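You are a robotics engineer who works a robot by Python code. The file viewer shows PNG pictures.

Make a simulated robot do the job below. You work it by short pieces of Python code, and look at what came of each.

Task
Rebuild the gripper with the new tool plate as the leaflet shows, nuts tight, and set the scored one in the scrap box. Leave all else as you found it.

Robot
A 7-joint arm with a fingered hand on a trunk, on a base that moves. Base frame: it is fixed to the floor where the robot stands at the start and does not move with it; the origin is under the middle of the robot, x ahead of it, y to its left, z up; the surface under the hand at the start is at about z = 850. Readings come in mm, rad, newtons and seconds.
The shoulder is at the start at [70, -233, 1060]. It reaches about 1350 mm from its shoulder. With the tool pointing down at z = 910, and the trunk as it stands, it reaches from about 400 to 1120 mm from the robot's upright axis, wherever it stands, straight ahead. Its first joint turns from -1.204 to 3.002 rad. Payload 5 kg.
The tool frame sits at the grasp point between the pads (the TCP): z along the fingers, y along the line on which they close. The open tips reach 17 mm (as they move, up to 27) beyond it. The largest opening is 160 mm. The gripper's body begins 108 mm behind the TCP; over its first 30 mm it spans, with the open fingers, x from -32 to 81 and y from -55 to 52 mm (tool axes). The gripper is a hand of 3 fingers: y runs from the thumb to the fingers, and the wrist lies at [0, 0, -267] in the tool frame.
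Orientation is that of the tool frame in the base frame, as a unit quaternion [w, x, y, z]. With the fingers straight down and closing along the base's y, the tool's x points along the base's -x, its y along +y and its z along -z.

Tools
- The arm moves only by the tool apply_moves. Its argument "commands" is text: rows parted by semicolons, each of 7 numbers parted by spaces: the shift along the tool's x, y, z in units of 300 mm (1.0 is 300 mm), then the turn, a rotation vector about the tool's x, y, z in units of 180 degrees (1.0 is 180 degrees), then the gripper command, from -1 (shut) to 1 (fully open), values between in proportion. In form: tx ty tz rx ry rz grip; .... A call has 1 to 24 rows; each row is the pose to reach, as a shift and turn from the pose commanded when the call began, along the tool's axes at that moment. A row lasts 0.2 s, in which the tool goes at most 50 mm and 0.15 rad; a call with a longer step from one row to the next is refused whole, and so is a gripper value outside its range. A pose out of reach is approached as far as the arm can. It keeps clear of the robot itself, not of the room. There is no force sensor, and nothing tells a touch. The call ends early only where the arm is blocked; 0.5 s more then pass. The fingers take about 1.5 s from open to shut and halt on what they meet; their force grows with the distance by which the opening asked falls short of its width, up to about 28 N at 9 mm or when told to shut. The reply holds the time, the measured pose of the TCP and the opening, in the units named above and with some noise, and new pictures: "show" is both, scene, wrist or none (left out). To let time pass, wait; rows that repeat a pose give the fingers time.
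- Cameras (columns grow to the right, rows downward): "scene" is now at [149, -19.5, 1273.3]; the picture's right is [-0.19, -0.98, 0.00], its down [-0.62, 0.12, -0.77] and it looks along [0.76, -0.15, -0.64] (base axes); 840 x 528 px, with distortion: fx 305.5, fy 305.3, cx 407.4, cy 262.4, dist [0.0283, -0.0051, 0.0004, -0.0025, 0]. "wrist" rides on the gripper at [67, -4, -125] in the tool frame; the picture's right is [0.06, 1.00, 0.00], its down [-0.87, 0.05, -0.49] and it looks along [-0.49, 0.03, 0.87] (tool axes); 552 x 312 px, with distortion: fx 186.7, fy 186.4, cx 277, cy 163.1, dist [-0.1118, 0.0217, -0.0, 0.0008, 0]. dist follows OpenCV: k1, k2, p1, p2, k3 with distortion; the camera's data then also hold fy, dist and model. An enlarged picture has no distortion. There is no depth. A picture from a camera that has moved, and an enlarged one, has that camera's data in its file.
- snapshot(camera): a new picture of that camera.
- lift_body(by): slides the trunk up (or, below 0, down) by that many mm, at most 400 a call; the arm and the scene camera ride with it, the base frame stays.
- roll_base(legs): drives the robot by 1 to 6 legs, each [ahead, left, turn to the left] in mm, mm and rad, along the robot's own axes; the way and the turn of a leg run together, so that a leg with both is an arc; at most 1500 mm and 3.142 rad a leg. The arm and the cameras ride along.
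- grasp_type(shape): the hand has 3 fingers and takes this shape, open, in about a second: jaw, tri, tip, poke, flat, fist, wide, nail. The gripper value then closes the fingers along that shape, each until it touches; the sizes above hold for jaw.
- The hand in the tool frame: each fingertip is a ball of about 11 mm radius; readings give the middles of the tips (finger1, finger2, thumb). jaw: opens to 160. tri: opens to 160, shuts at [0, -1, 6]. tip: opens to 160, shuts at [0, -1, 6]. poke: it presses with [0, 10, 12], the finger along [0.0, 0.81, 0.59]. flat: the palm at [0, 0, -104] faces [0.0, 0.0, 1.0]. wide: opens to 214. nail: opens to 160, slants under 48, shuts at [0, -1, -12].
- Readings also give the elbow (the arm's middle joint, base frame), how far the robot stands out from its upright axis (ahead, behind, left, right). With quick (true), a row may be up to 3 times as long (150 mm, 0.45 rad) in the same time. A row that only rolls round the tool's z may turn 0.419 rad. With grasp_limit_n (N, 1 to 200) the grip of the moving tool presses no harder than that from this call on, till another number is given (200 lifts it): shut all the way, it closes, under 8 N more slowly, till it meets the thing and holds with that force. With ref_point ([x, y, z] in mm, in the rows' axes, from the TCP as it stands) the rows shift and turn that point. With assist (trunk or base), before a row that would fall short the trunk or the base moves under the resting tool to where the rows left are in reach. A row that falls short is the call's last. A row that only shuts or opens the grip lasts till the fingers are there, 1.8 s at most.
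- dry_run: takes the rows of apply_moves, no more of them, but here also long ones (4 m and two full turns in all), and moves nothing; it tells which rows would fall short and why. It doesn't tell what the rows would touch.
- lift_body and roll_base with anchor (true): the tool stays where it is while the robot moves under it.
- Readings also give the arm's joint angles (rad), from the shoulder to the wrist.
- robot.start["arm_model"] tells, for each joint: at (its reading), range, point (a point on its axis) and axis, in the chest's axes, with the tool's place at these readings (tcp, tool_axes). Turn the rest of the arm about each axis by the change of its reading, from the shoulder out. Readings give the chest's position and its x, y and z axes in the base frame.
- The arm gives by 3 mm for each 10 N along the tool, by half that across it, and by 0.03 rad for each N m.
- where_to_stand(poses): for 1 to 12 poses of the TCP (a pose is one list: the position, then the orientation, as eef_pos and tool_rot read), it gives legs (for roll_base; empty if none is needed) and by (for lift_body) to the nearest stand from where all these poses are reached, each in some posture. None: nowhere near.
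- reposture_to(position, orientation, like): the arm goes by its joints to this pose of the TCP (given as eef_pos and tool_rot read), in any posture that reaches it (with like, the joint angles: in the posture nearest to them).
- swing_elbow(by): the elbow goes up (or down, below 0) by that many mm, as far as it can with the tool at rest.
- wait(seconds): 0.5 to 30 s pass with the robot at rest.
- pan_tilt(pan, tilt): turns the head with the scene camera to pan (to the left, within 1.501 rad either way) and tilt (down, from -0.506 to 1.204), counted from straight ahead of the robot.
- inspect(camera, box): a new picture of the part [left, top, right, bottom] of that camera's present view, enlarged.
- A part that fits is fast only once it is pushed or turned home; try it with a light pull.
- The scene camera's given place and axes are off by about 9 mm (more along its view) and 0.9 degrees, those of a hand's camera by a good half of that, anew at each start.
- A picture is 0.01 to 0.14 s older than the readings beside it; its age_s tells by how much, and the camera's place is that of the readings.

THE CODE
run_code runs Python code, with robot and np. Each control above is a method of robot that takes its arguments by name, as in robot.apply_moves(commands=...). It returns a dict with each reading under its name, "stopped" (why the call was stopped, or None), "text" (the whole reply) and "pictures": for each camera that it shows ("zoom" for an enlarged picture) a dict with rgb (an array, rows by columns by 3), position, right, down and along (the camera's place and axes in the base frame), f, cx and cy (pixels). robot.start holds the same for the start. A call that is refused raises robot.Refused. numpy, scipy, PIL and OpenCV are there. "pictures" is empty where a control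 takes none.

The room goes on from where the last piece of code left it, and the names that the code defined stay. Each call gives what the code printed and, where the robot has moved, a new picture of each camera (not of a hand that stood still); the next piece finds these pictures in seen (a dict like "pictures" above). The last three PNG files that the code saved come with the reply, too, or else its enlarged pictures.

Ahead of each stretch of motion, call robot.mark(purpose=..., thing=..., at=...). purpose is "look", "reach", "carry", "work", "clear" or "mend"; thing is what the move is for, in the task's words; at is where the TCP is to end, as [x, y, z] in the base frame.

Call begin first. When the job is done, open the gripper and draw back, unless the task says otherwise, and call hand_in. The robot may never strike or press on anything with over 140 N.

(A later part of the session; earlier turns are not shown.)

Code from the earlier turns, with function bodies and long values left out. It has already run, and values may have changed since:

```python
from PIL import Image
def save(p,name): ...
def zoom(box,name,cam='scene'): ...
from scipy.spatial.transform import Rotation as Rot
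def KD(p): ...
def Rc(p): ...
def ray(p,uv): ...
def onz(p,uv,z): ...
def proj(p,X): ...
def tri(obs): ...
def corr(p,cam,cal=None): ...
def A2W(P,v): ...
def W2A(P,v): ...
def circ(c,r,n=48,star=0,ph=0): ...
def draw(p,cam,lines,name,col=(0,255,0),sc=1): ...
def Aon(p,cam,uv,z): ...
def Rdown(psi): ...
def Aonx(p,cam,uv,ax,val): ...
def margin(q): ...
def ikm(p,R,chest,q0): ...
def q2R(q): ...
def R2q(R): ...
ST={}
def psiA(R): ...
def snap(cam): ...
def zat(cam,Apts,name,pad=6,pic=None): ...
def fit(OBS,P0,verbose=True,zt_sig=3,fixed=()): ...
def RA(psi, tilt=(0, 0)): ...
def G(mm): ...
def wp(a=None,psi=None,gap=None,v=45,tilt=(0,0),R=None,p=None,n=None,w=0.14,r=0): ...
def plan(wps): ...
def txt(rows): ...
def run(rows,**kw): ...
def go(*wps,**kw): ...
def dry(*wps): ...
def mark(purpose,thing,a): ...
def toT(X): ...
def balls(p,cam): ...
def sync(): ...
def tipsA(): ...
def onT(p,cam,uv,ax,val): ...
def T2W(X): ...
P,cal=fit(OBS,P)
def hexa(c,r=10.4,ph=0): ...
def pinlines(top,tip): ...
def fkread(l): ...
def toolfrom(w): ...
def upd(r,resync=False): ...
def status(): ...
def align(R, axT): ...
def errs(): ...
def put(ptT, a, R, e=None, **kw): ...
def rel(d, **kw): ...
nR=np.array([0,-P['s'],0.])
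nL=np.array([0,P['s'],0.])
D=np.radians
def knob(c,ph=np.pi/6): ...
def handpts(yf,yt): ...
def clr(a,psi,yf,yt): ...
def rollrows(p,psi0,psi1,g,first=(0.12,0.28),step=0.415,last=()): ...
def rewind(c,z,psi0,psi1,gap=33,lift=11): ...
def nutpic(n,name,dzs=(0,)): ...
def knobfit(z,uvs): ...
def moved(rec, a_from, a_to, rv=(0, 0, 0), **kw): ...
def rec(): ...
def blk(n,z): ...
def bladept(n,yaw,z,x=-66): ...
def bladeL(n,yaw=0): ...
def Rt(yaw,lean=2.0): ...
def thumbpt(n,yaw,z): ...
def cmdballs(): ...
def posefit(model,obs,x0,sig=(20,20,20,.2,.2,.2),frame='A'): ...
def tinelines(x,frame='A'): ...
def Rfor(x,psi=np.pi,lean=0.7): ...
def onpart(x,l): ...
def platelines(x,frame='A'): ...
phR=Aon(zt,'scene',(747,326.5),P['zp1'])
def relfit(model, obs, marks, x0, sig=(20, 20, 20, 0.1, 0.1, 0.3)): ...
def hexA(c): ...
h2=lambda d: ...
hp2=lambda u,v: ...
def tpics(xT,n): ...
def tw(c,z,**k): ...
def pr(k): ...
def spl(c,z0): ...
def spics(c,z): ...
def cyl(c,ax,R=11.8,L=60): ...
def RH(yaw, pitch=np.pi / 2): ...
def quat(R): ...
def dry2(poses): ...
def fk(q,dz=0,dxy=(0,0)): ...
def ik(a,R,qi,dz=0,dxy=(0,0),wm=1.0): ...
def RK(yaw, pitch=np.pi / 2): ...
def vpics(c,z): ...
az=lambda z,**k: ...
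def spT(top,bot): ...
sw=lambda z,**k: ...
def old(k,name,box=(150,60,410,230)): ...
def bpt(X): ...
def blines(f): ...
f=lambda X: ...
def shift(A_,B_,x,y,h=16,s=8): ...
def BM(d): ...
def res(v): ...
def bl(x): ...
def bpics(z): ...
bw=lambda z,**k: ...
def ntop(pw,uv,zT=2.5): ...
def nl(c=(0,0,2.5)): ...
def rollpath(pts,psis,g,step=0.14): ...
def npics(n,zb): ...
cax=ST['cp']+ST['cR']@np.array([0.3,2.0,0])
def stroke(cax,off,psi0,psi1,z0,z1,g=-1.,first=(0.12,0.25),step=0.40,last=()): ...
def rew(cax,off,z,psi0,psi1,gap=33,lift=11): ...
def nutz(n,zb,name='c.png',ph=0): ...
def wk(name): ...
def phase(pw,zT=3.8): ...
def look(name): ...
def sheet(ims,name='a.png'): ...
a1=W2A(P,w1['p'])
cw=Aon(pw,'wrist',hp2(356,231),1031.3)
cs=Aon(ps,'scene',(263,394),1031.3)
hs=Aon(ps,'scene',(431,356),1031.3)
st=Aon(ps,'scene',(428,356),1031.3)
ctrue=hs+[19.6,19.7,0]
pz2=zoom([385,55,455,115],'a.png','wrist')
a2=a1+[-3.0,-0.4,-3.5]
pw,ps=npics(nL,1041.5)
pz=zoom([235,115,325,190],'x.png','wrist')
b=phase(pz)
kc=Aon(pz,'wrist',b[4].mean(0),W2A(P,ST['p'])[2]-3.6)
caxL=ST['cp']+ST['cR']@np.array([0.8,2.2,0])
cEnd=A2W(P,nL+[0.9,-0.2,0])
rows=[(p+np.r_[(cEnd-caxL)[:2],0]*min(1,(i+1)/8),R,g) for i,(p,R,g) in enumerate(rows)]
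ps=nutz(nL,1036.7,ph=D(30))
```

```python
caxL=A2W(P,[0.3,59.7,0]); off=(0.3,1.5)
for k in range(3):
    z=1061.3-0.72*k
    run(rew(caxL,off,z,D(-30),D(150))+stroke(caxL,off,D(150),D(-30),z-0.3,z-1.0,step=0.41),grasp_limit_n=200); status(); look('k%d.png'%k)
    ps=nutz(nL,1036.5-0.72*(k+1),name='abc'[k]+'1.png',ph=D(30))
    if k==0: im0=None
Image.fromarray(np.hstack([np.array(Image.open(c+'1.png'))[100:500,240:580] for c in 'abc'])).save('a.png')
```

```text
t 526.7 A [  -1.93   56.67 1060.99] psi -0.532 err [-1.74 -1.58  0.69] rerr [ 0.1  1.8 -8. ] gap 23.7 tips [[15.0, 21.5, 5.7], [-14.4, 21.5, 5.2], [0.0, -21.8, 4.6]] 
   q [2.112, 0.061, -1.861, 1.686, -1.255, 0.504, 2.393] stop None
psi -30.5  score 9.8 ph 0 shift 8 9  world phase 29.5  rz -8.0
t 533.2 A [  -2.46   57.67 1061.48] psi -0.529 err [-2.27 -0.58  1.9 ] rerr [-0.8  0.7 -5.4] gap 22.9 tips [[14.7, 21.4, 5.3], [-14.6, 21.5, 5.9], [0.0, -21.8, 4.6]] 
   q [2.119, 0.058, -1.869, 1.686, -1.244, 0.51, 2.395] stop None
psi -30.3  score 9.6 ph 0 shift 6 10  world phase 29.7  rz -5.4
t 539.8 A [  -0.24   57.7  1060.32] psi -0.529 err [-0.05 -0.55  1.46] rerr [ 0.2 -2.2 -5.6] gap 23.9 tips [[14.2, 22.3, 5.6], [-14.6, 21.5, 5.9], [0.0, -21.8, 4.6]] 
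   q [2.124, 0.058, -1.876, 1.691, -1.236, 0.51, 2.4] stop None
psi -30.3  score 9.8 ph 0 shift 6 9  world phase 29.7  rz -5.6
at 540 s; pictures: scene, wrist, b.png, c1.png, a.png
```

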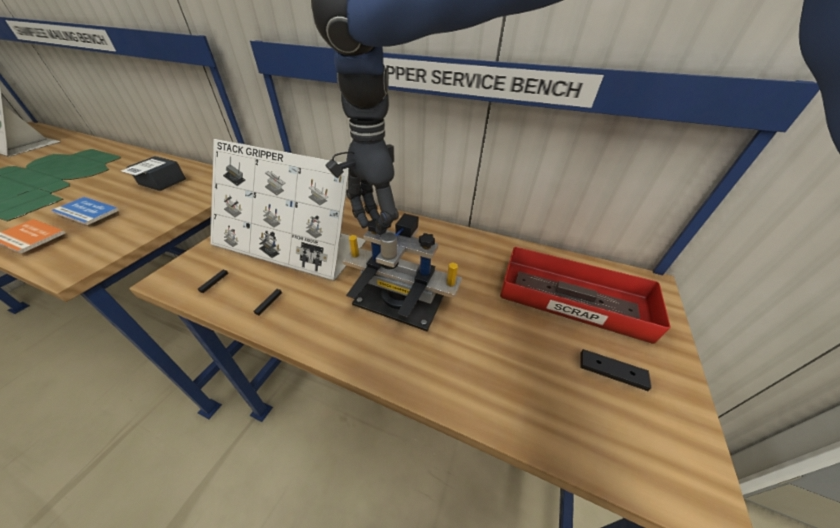

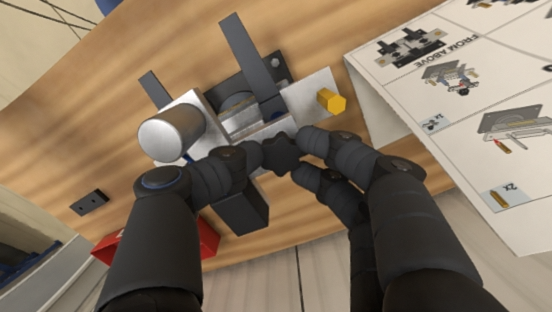

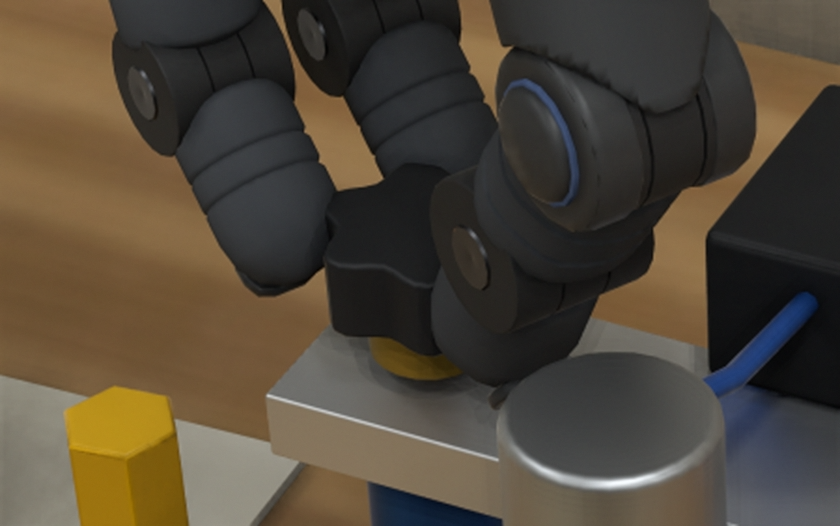

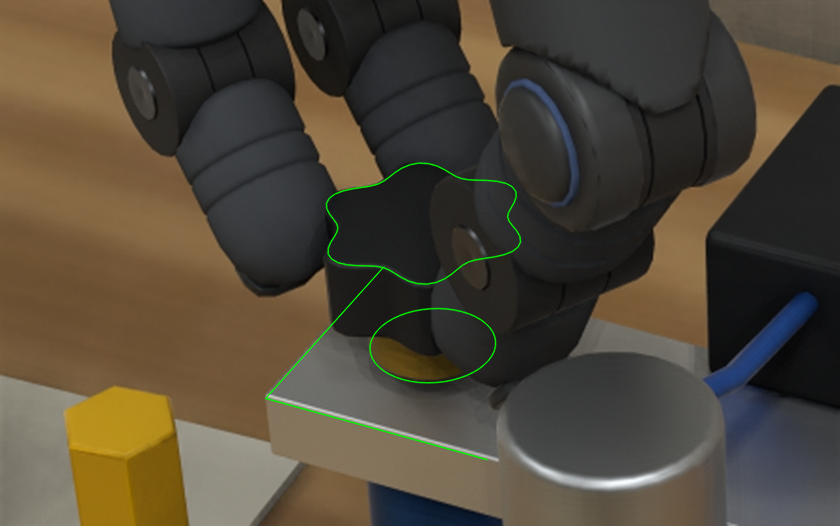

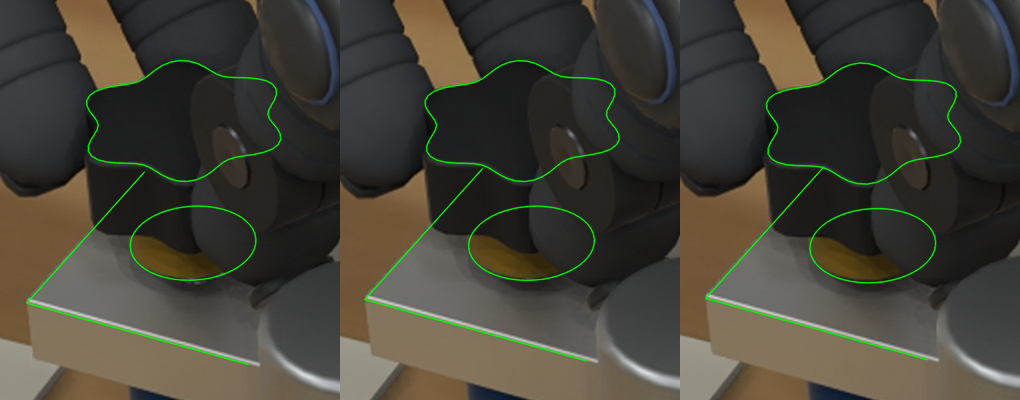

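```python
caxL=A2W(P,[0.7,59.7,0]); ims=[]
for k in range(3,7):
    z=1061.5-0.72*k
    run(rew(caxL,off,z,D(-30),D(150))+stroke(caxL,off,D(150),D(-30),z-0.3,z-1.0,step=0.41)); status(); look('k%d.png'%k); ims.append('k%d.png'%k)
    if Rot.from_matrix(ST['R']@ST['cR'].T).as_rotvec()[2]>0.004: break
sheet(ims)
ps=nutz(nL,1036.5-0.72*(k+1),ph=D(30))
```

```text
t 546.0 A [  -1.05   56.77 1059.3 ] psi -0.531 err [-1.26 -1.48  0.96] rerr [ 1.6 -5.8 -7.2] gap 23.8 tips [[14.2, 22.3, 5.6], [-14.8, 19.7, 6.0], [0.0, -21.8, 4.6]] 
   q [2.117, 0.061, -1.869, 1.691, -1.241, 0.501, 2.398] stop None
psi -30.4  score 9.7 ph -2 shift 7 7  world phase 31.6  rz -7.2
t 552.2 A [  -1.08   58.02 1058.9 ] psi -0.526 err [-1.29 -0.24  1.28] rerr [-4.7  2.3 -2.5] gap 23.2 tips [[14.2, 22.3, 5.6], [-14.8, 19.7, 6.0], [0.0, -21.8, 4.6]] 
   q [2.098, 0.061, -1.847, 1.681, -1.276, 0.494, 2.382] stop None
psi -30.1  score 9.6 ph -5 shift 8 7  world phase 34.9  rz -2.5
t 558.3 A [   0.86   56.44 1058.79] psi -0.530 err [ 0.65 -1.81  1.89] rerr [ 1.1 -0.4 -6.3] gap 23.9 tips [[14.2, 22.3, 5.6], [-14.8, 19.7, 6.0], [0.0, -21.8, 4.6]] 
   q [2.117, 0.059, -1.871, 1.688, -1.243, 0.506, 2.393] stop None
psi -30.4  score 9.5 ph -9 shift 11 8  world phase 38.6  rz -6.3
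t 564.5 A [   0.79   55.79 1057.42] psi -0.533 err [ 0.58 -2.46  1.24] rerr [-2.5 -0.7 -9.8] gap 23.9 tips [[15.1, 22.5, 6.7], [-15.0, 20.5, 4.9], [0.0, -21.8, 4.6]] 
   q [2.105, 0.063, -1.859, 1.688, -1.258, 0.496, 2.393] stop None
psi -30.6  score 9.2 ph -14 shift 13 6  world phase 43.4  rz -9.8
at 564 s; pictures: scene, wrist, a.png, b.png, c.png
```

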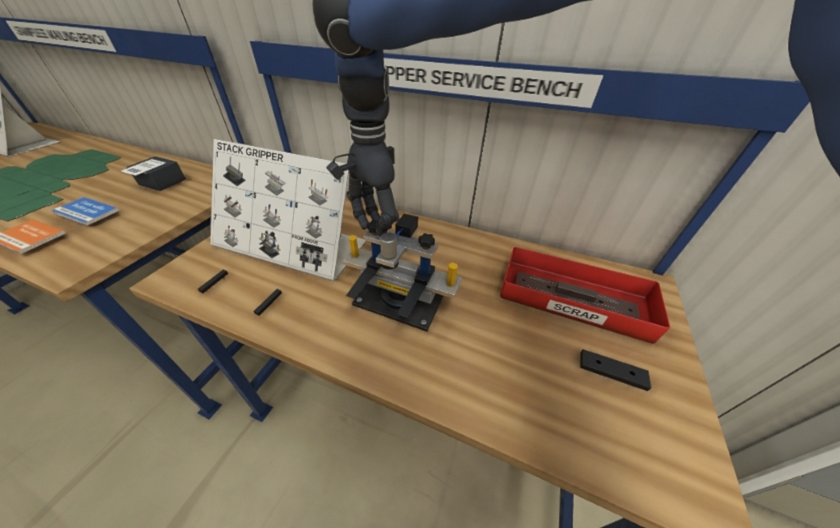

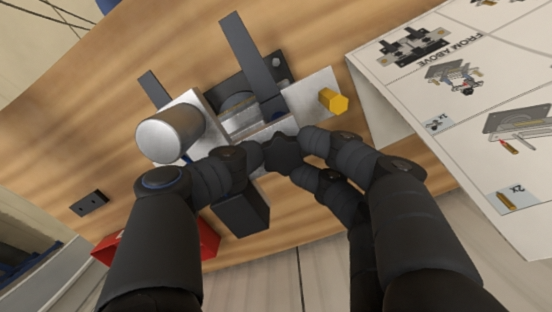

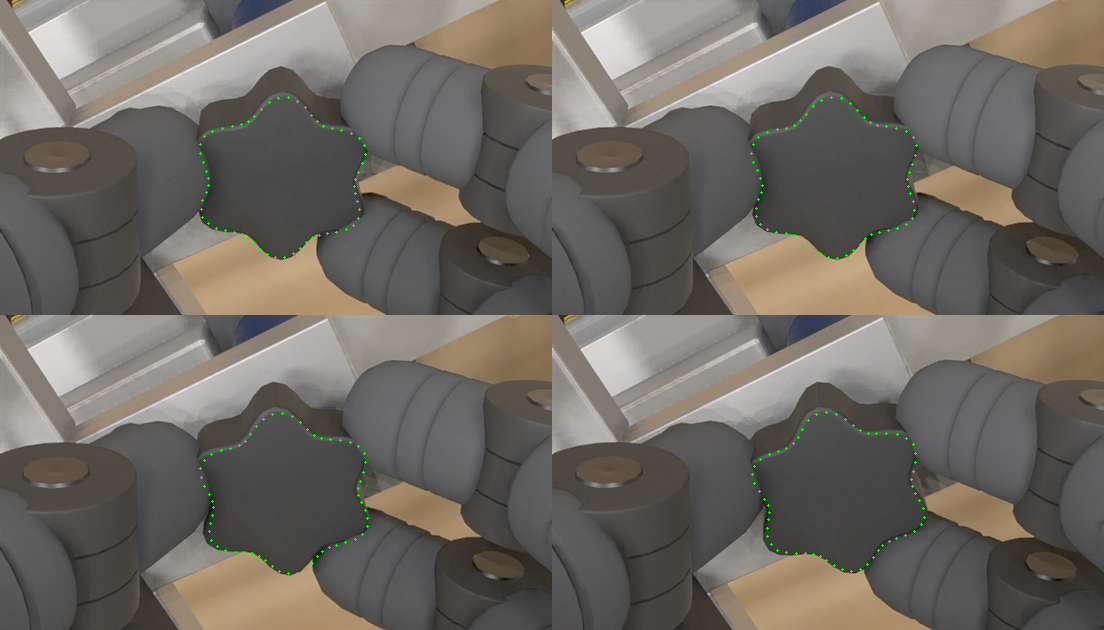

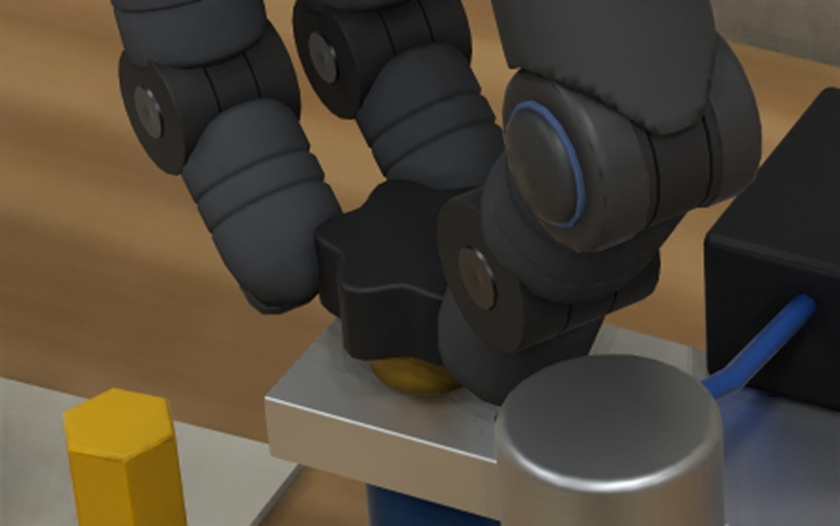

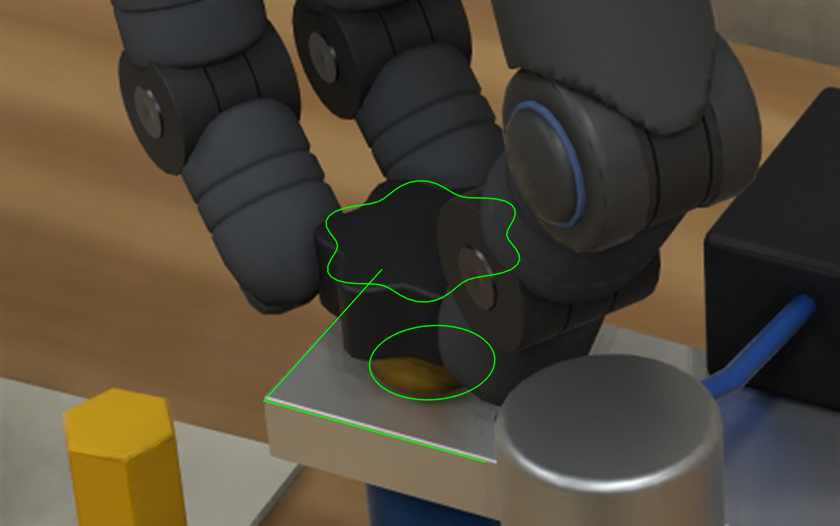

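```python
z=1056.8; ims=[]
run(rew(caxL,off,z,D(-30),D(150))); status(); look('k0.png'); ims.append('k0.png')
psi=150
for d in (100,40,40):
    run(stroke(caxL,off,D(psi),D(psi-d),z-0.3,z-0.5,first=(0.12,),step=0.35)); psi-=d; status()
    nm='k%d.png'%len(ims); look(nm); ims.append(nm)
    if Rot.from_matrix(ST['R']@ST['cR'].T).as_rotvec()[2]>0.006: break
sheet(ims); ps=nutz(nL,1031.3,ph=D(45))
```

```text
t 568.9 A [   0.3    63.33 1058.76] psi 2.614 err [-0.89  2.18  1.96] rerr [ 3.4  2.7 -3.8] gap 23.9 tips [[15.1, 22.5, 6.7], [-15.2, 18.9, 5.6], [-0.8, -24.5, 4.0]] 
   q [2.414, -0.087, -2.276, 1.742, -0.658, 0.707, -0.518] stop None
psi 149.8  score 9.7 ph -14 shift 6 5  world phase 43.8  rz -3.8
t 570.5 A [   3.99   58.87 1058.82] psi 0.875 err [ 1.95 -0.09  2.52] rerr [-3.4 -4.9  2.5] gap 23.2 tips [[14.6, 22.1, 6.2], [-15.2, 18.9, 5.7], [0.5, -22.7, 4.5]] 
   q [2.239, 0.012, -2.037, 1.707, -1.033, 0.597, 1.061] stop None
psi 50.1  score 9.0 ph -18 shift 11 5  world phase 8.1  rz 2.5
t 571.5 A [   2.32   57.55 1057.97] psi 0.186 err [ 1.06 -0.73  1.67] rerr [ 3.  -4.9 11.9] gap 23.1 tips [[14.6, 22.1, 6.2], [-15.2, 18.9, 5.7], [0.5, -22.7, 4.5]] 
   q [2.169, 0.044, -1.943, 1.698, -1.152, 0.541, 1.707] stop None
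psi 10.7  score 9.0 ph -27 shift 11 -3  world phase 37.7  rz 11.9
at 572 s; pictures: scene, wrist, a.png, b.png, c.png
```

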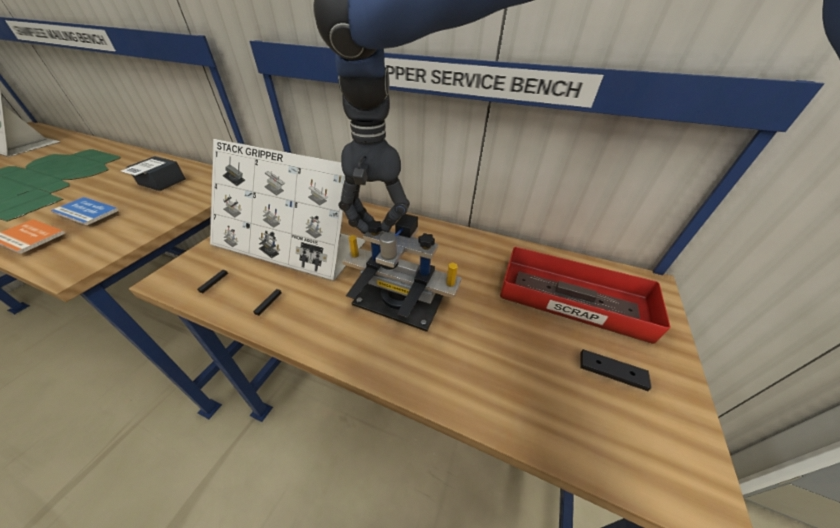

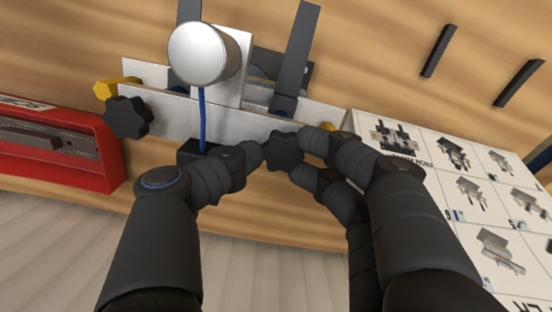

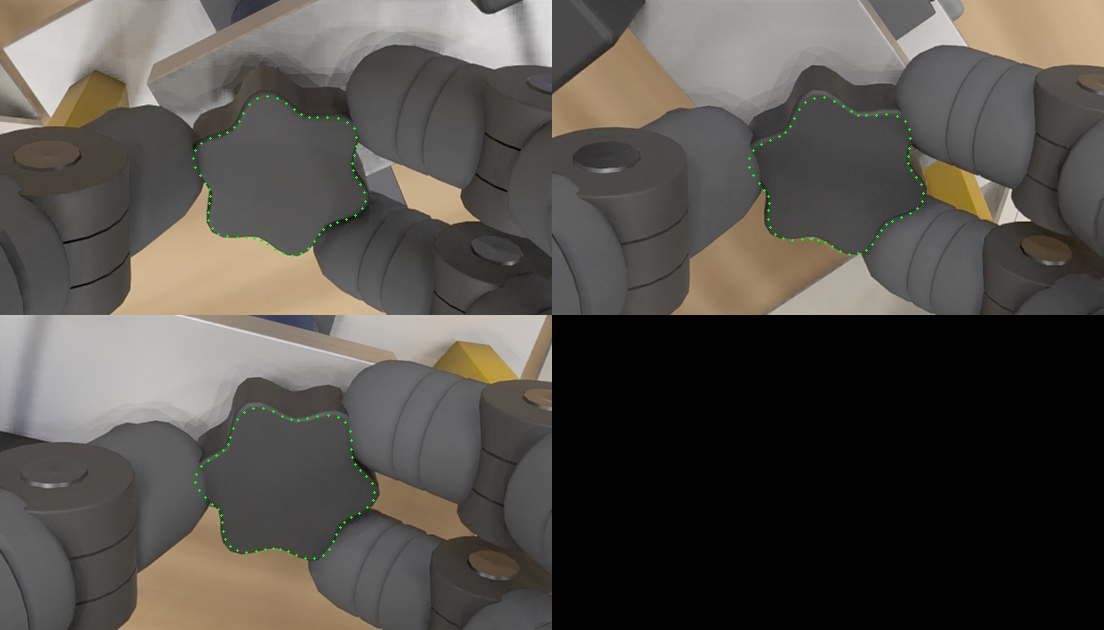

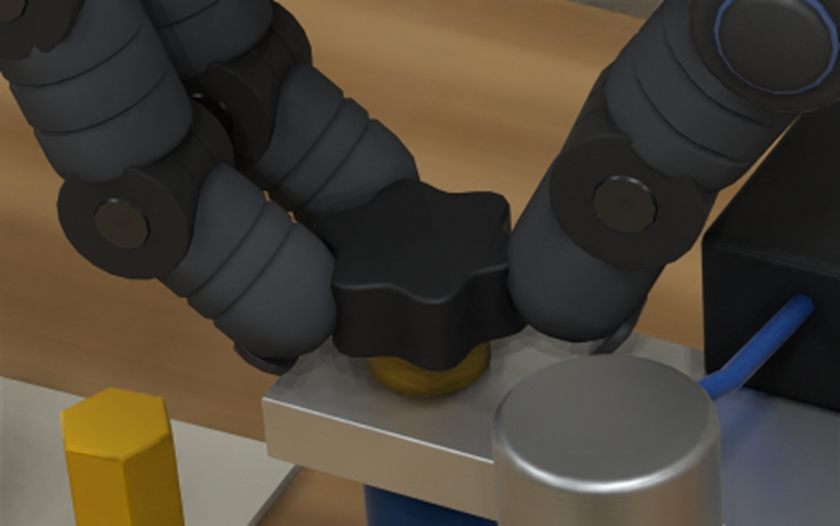

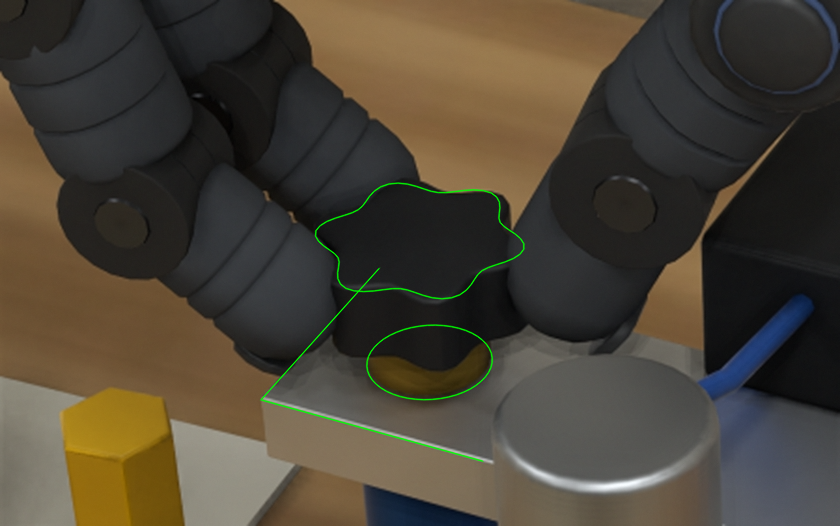

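```python
ims=[]
for d in (12,12):
    run(stroke(caxL,off,D(psi),D(psi-d),z-0.5,z-0.5,first=(0.1,),step=0.3)); psi-=d; status()
    nm='k%d.png'%len(ims); look(nm); ims.append(nm)
sheet(ims); ps=nutz(nL,1031.3,ph=D(33))
```

```text
t 572.3 A [   4.69   57.33 1058.15] psi -0.022 err [ 3.74 -0.86  1.85] rerr [ 2.2 -5.2 12.6] gap 23.4 tips [[14.6, 22.1, 6.2], [-15.1, 17.8, 5.5], [0.5, -22.7, 4.5]] 
   q [2.155, 0.049, -1.923, 1.695, -1.178, 0.531, 1.904] stop None
psi -1.3  score 8.9 ph 29 shift 8 -8  world phase 29.7  rz 12.6
t 573.0 A [   2.08   56.52 1058.1 ] psi -0.222 err [ 1.45 -1.65  1.8 ] rerr [ 1.7 -6.4 22.7] gap 23.2 tips [[14.6, 22.1, 6.2], [-15.3, 18.7, 6.1], [0.5, -22.7, 4.5]] 
   q [2.135, 0.056, -1.894, 1.693, -1.215, 0.513, 2.094] stop None
psi -12.7  score 9.1 ph 26 shift 10 -9  world phase 21.3  rz 22.7
at 573 s; pictures: scene, wrist, a.png, b.png, c.png
```

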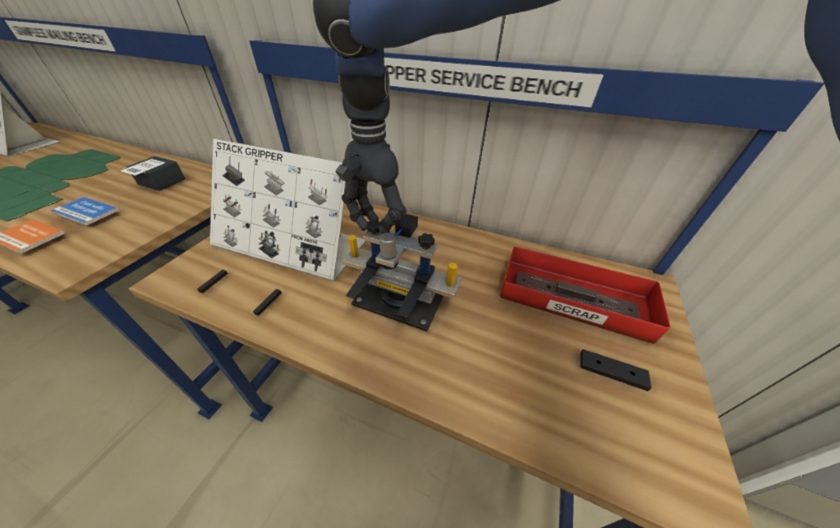

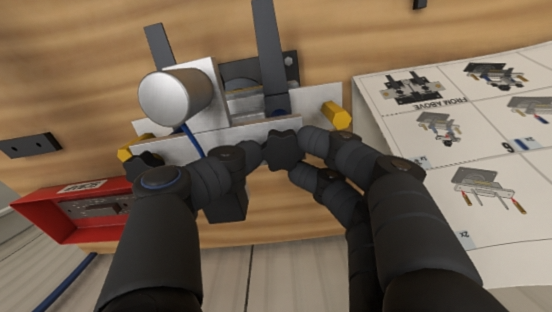

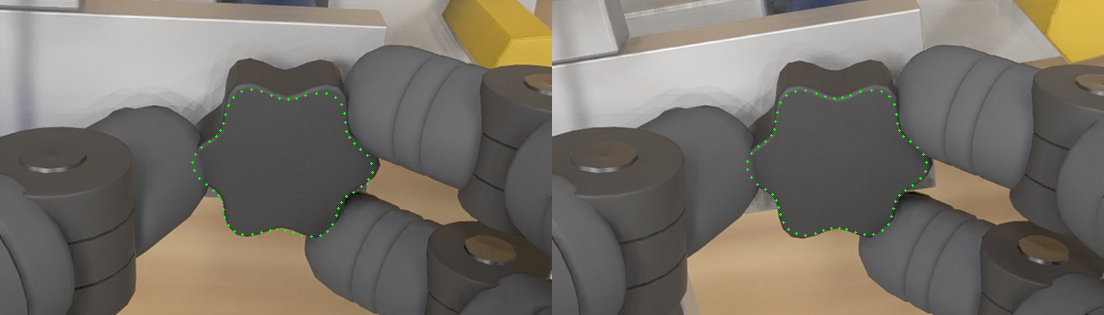

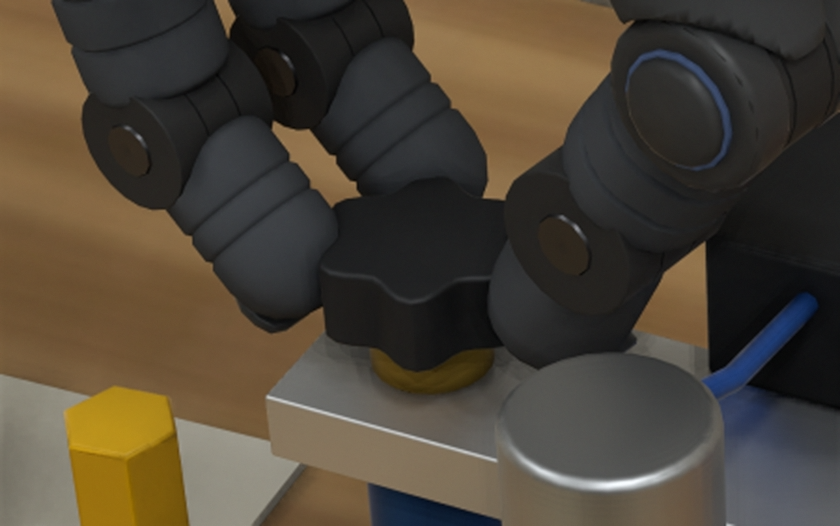

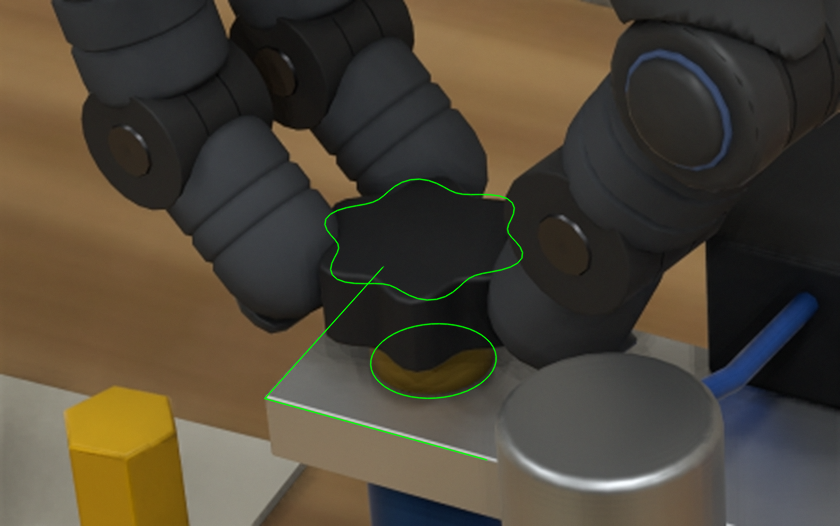

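```python
ims=[]
for d in (10,10):
    run(stroke(caxL,off,D(psi),D(psi-d),z-0.5,z-0.5,first=(0.08,),step=0.3)); psi-=d; status()
    nm='k%d.png'%len(ims); look(nm); ims.append(nm)
    if Rot.from_matrix(ST['R']@ST['cR'].T).as_rotvec()[2]>0.04: break
sheet(ims); ps=nutz(nL,1031.3,ph=D(15))
```

```text
t 573.7 A [  -1.9    57.15 1059.2 ] psi -0.413 err [-2.26 -1.06  2.9 ] rerr [-0.9 -6.   5.5] gap 22.8 tips [[14.9, 19.0, 4.5], [-14.9, 21.2, 5.9], [0.5, -22.7, 4.5]] 
   q [2.121, 0.056, -1.878, 1.691, -1.234, 0.503, 2.285] stop None
psi -23.7  score 9.6 ph 15 shift 6 7  world phase 21.3  rz 5.5
t 574.5 A [  -1.66   59.57 1058.79] psi -0.582 err [-1.77  1.28  2.49] rerr [-2.6 -8.7 11.2] gap 22.7 tips [[15.2, 16.7, 4.9], [-14.9, 21.8, 6.3], [0.5, -22.7, 4.5]] 
   q [2.147, 0.049, -1.908, 1.698, -1.196, 0.522, 2.466] stop None
psi -33.4  score 9.9 ph 4 shift 2 15  world phase 22.6  rz 11.2
at 574 s; pictures: scene, wrist, a.png, b.png, c.png
```

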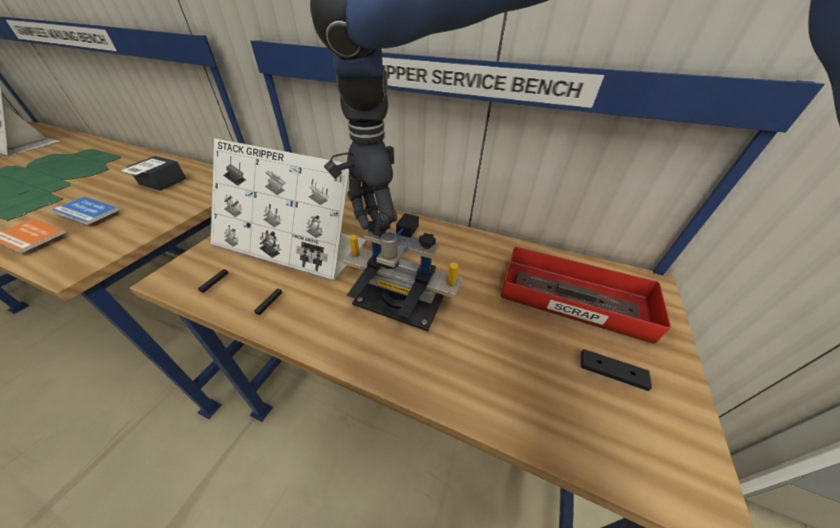

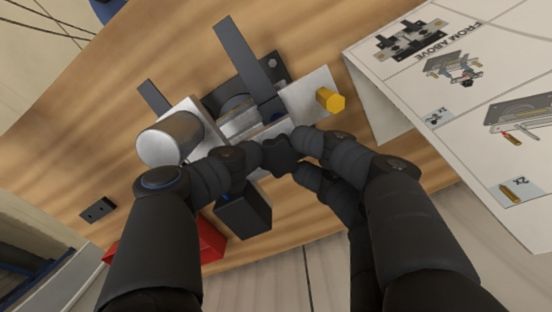

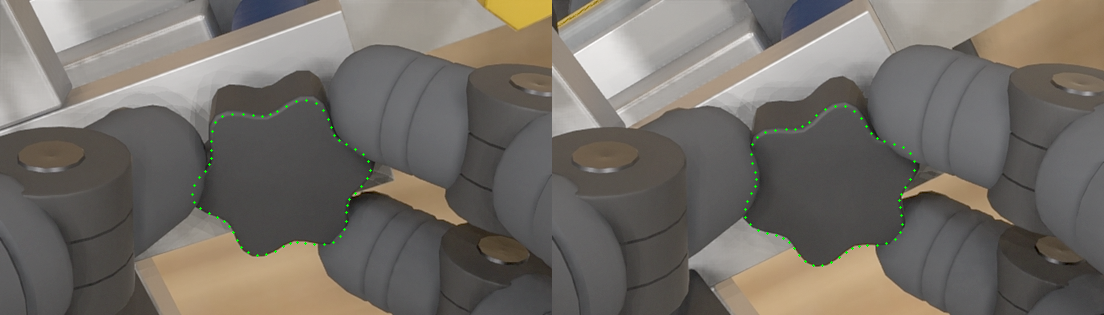

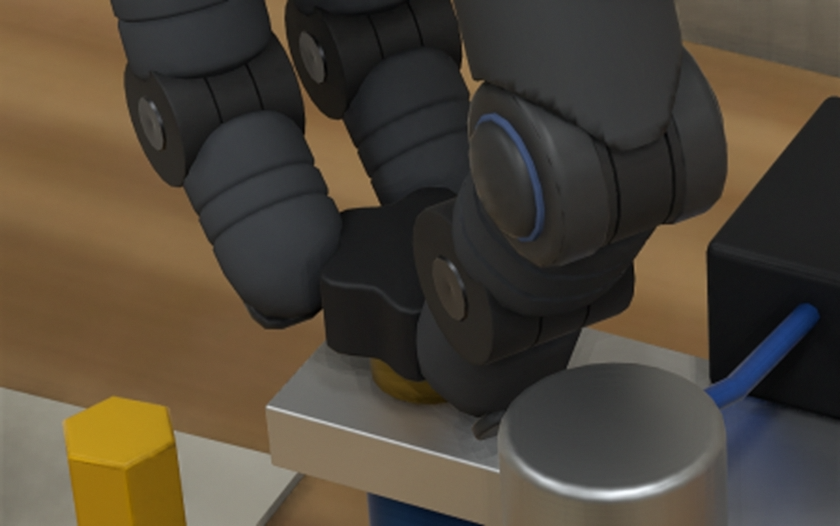

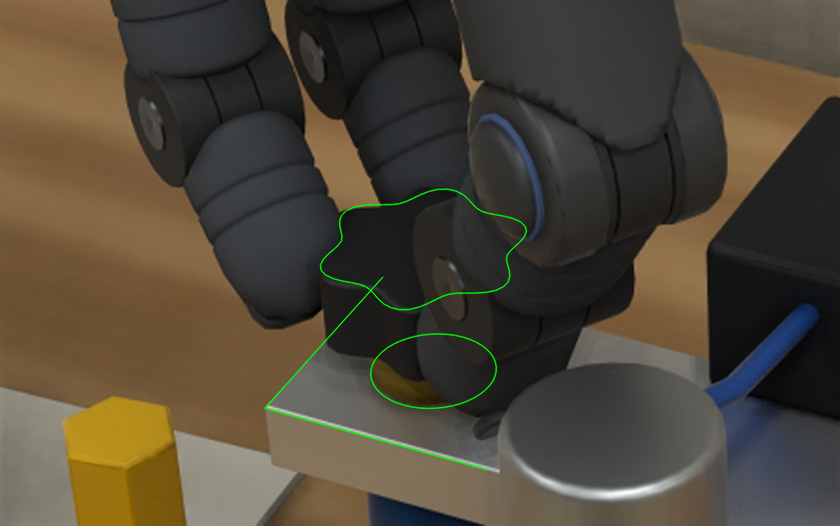

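```python
mark('clear','left nut',[0,60,1105])
c_=W2A(P,ST['cp'])
go(wp(c_,D(psi+3),gap=40,n=1),wp(n=1),wp(c_+[0,0,22],v=15,r=5),wp([2,52,1112],D(-18),v=30))
off=(0.3,1.5); z=1056.5
R83=RA(D(83)); pR=np.r_[cax[:2],z]-R83@np.array([off[0],off[1],0]); aR=W2A(P,pR)
mark('reach','right nut',aR)
W=[wp([3,-45,1115],D(68),v=35,r=15),wp(aR+[0,0,20],D(83),v=25),wp(aR+[0,0,7],n=1),wp(aR,n=2)]
dry(*W); go(*W); look('k0.png')
psL=nutz(nL,1031.3,ph=D(21))
```

```text
t 576.1 A [   0.95   50.91 1113.05] psi -0.317 err [-1.05 -1.09  1.05] rerr [ 0.7  0.6 -3.1] gap 39.8 tips [[14.3, 31.2, 6.3], [-14.8, 30.9, 6.7], [0.3, -30.7, 5.3]] 
   q [2.227, 0.059, -1.916, 1.677, -1.197, 0.618, 2.171] stop None
16 rows
every row is in reach
fingertips at the last pose, as now bent (base frame): [[452.0, 61.0, 1052.0], [462.0, 89.0, 1050.0], [516.0, 53.0, 1053.0]]
t 579.9 A [   2.29  -61.44 1057.47] psi 1.447 err [-0.54 -0.38  0.97] rerr [ 1.1 -0.  -1.5] gap 40.2 tips [[14.3, 31.2, 6.3], [-14.8, 30.9, 6.7], [0.3, -30.7, 5.3]] 
   q [2.363, 0.166, -2.178, 1.937, -0.88, 0.574, 0.52] stop None
psi 82.9  score 9.8 ph -15 shift 6 11  world phase 37.9  rz -1.5
at 580 s; pictures: scene, wrist, k0.png, b.png, c.png
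```

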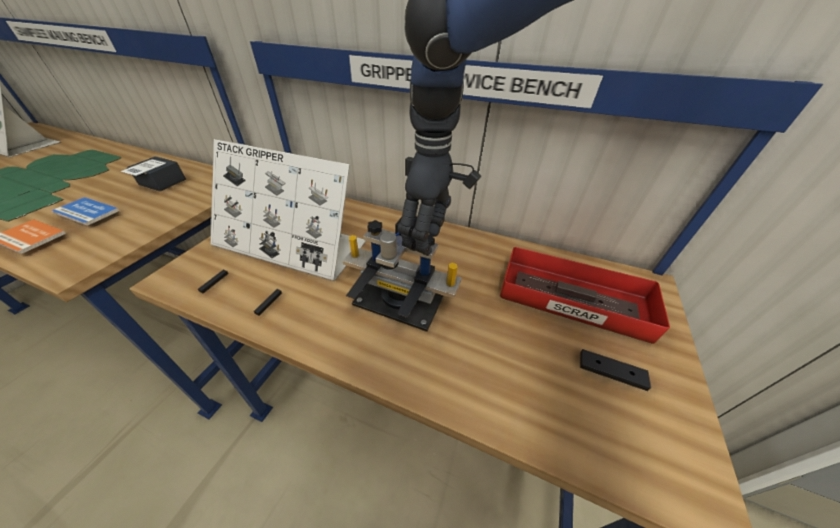

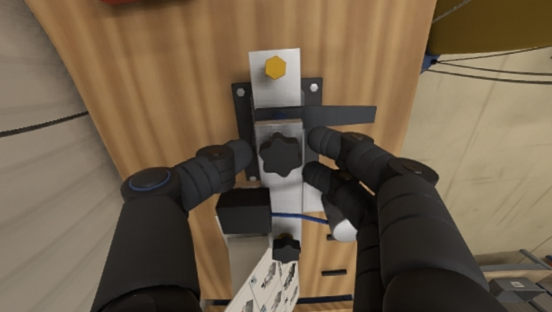

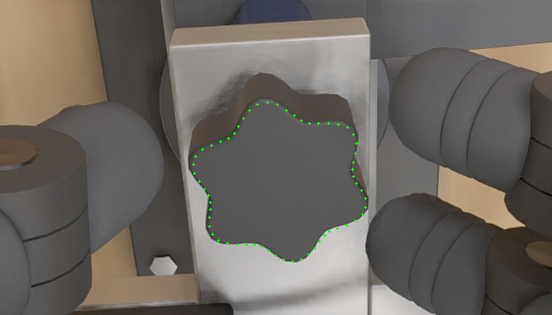

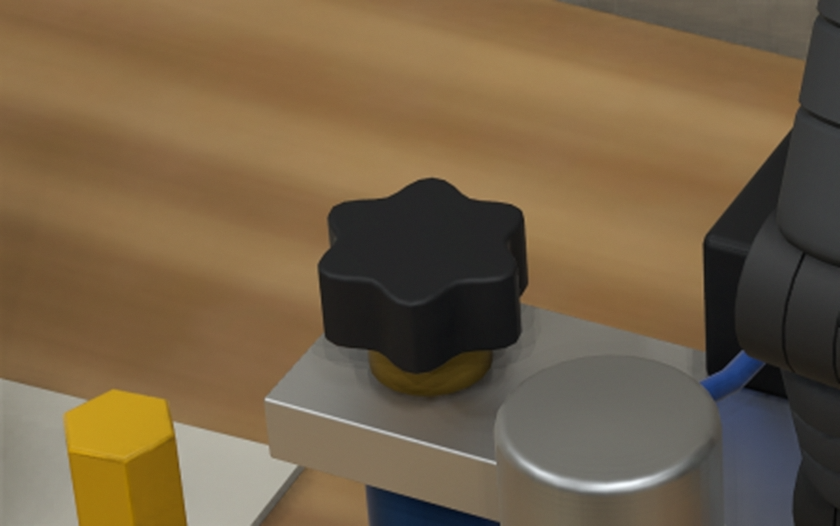

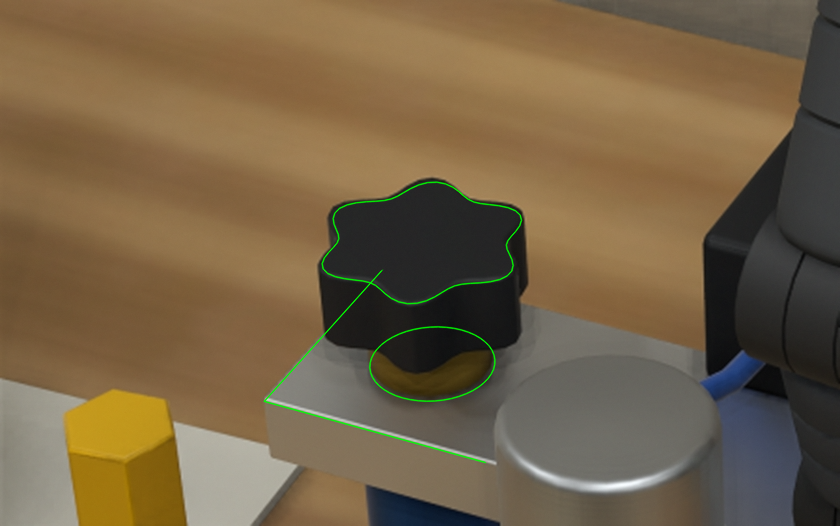

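```python
mark('work','right nut',aR)
cax2=cax+ST['cR']@np.array([-1.3,0,0]); psi=83
R_=RA(D(psi)); p_=np.r_[cax2[:2],z]-R_@np.array([off[0],off[1],0])
run([(p_,R_,G(36)),(p_,R_,-1.)]); status()
ims=[]; hist=[]
for d in (14,12,10,8):
    run(stroke(cax2,off,D(psi),D(psi-d),z-0.2,z-0.2,first=(0.07,),step=0.3)); psi-=d; status()
    nm='k%d.png'%len(ims); look(nm); ims.append(nm)
    hist.append(Rot.from_matrix(ST['R']@ST['cR'].T).as_rotvec()[2])
    if len(hist)>1 and hist[-1]<max(hist)-0.006: break
sheet(ims)
```

```text
t 581.3 A [   1.73  -60.02 1058.9 ] psi 1.445 err [-1.25 -0.25  2.4 ] rerr [ 3.   0.6 -3.2] gap 24.2 tips [[15.1, 23.0, 6.6], [-14.3, 19.9, 6.4], [0.0, -22.2, 4.0]] 
   q [2.363, 0.166, -2.178, 1.934, -0.88, 0.576, 0.518] stop None
t 582.2 A [   3.85  -60.03 1058.56] psi 1.221 err [0.89 0.11 2.26] rerr [-2.1 -4.6 17.1] gap 24.0 tips [[14.7, 21.2, 6.3], [-14.3, 19.9, 6.4], [0.0, -22.2, 4.0]] 
   q [2.34, 0.176, -2.145, 1.93, -0.925, 0.562, 0.733] stop None
psi 70.0  score 9.2 ph -28 shift 15 -3  world phase 38.0  rz 17.1
t 583.0 A [   4.49  -59.88 1058.53] psi 1.021 err [1.61 0.57 2.23] rerr [ 5.7 -2.8 25.8] gap 23.3 tips [[14.7, 21.2, 6.3], [-15.0, 18.7, 5.0], [0.0, -22.2, 4.0]] 
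   q [2.33, 0.187, -2.131, 1.932, -0.939, 0.555, 0.929] stop None
psi 58.5  score 8.8 ph -30 shift 15 -8  world phase 28.5  rz 25.8
t 583.7 A [   4.53  -60.26 1057.96] psi 0.846 err [1.77 0.43 1.66] rerr [ 2.6 -3.  26.2] gap 23.9 tips [[14.7, 21.2, 6.3], [-15.0, 18.7, 5.0], [0.3, -22.8, 4.3]] 
   q [2.313, 0.195, -2.107, 1.929, -0.972, 0.548, 1.091] stop None
psi 48.5  score 8.7 ph 27 shift 11 -7  world phase 21.5  rz 26.2
t 584.4 A [   2.36  -61.93 1057.99] psi 0.697 err [-0.28 -1.07  1.69] rerr [ 3.4 -2.7 16.4] gap 24.0 tips [[14.9, 21.5, 5.2], [-14.9, 21.2, 6.5], [0.3, -22.8, 4.3]] 
   q [2.297, 0.206, -2.087, 1.93, -0.997, 0.541, 1.236] stop None
psi 39.9  score 9.1 ph 20 shift 13 4  world phase 19.9  rz 16.4
at 584 s; pictures: scene, wrist, k2.png, k3.png, a.png
```

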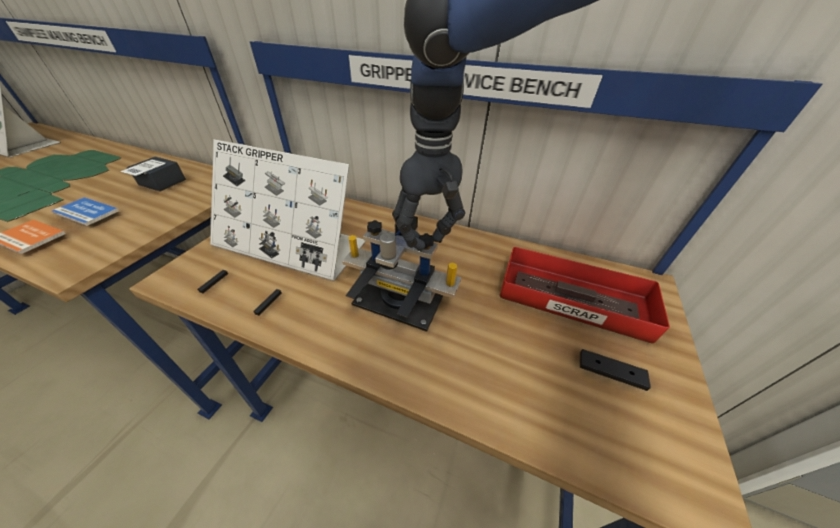

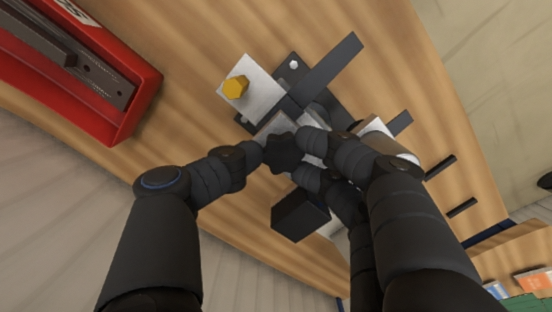

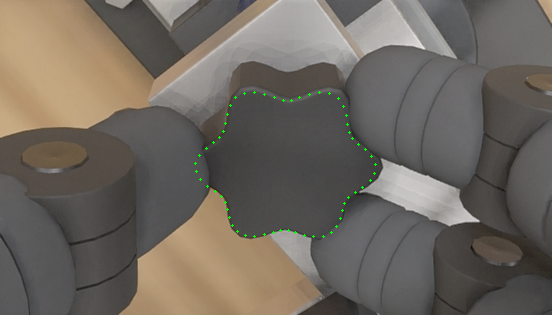

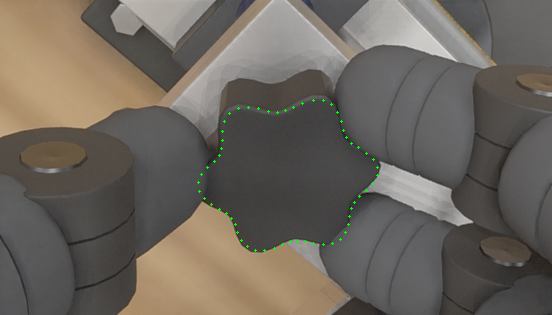

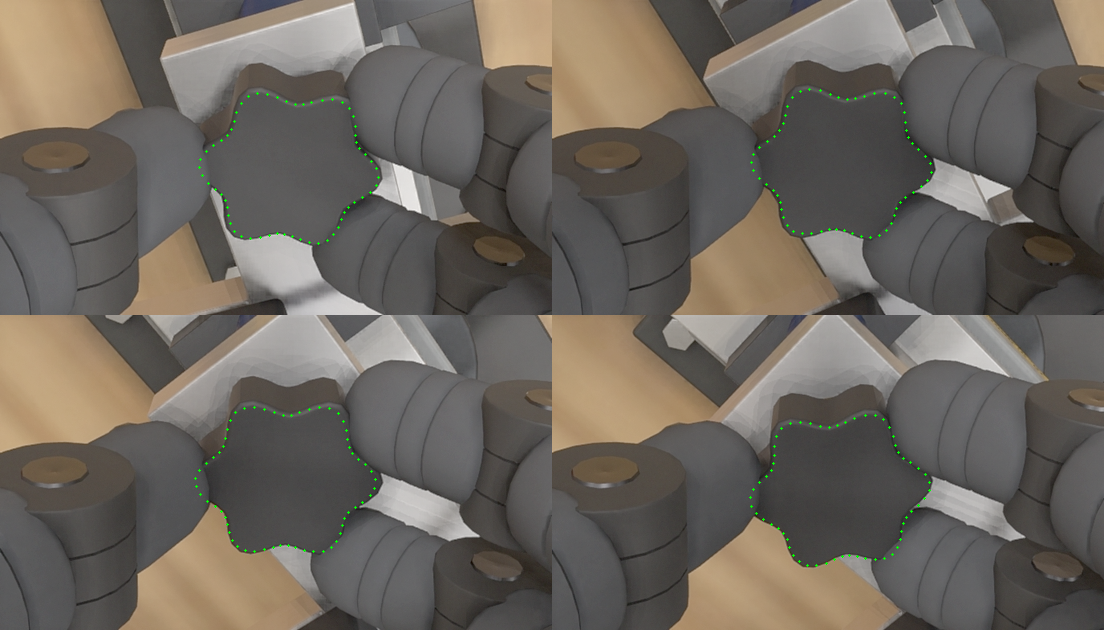

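```python
mark('clear','right nut',[-90,-260,1190])
c_=W2A(P,ST['cp'])
go(wp(c_,D(psi+3),gap=40,n=1),wp(n=1),wp(c_+[0,-1,22],v=15,r=5),wp([0,-75,1125],D(55),gap=50,v=35,r=30),wp([-60,-330,1200],D(90),gap=160,v=45))
ps=zat('scene',[[0,140,930],[0,140,1090],[-130,-140,900],[-130,100,900],[0,-140,1090]],'a.png',pad=3)
L=tinelines(np.r_[nR+[0,0,945.2],0,0,0])[1:2]+tinelines(np.r_[nL+[0,0,945.2],0,0,0])[1:2]+[A2W(P,hexA(phR+[0,0,55])),A2W(P,hexA(phR*[1,-1,1]+[0,0,55]))]+bl(np.array([0,0,1020.2,0,0,0]))[2:4]
draw(ps,'scene',L,'b.png')
zoom([490,235,690,400],'c.png','scene')
```

```text
t 587.6 A [ -64.59 -328.09 1201.74] psi 1.566 err [-4.59  1.91  1.74] rerr [ 6.5  1.7 -5.1] gap 159.7 tips [[15.6, 90.2, 6.1], [-15.7, 89.3, 7.2], [-0.7, -90.8, 6.1]] 
   q [2.676, 0.665, -2.149, 2.258, -1.182, 0.745, 0.161] stop None
at 588 s; pictures: scene, wrist, a.png, b.png, c.png
```

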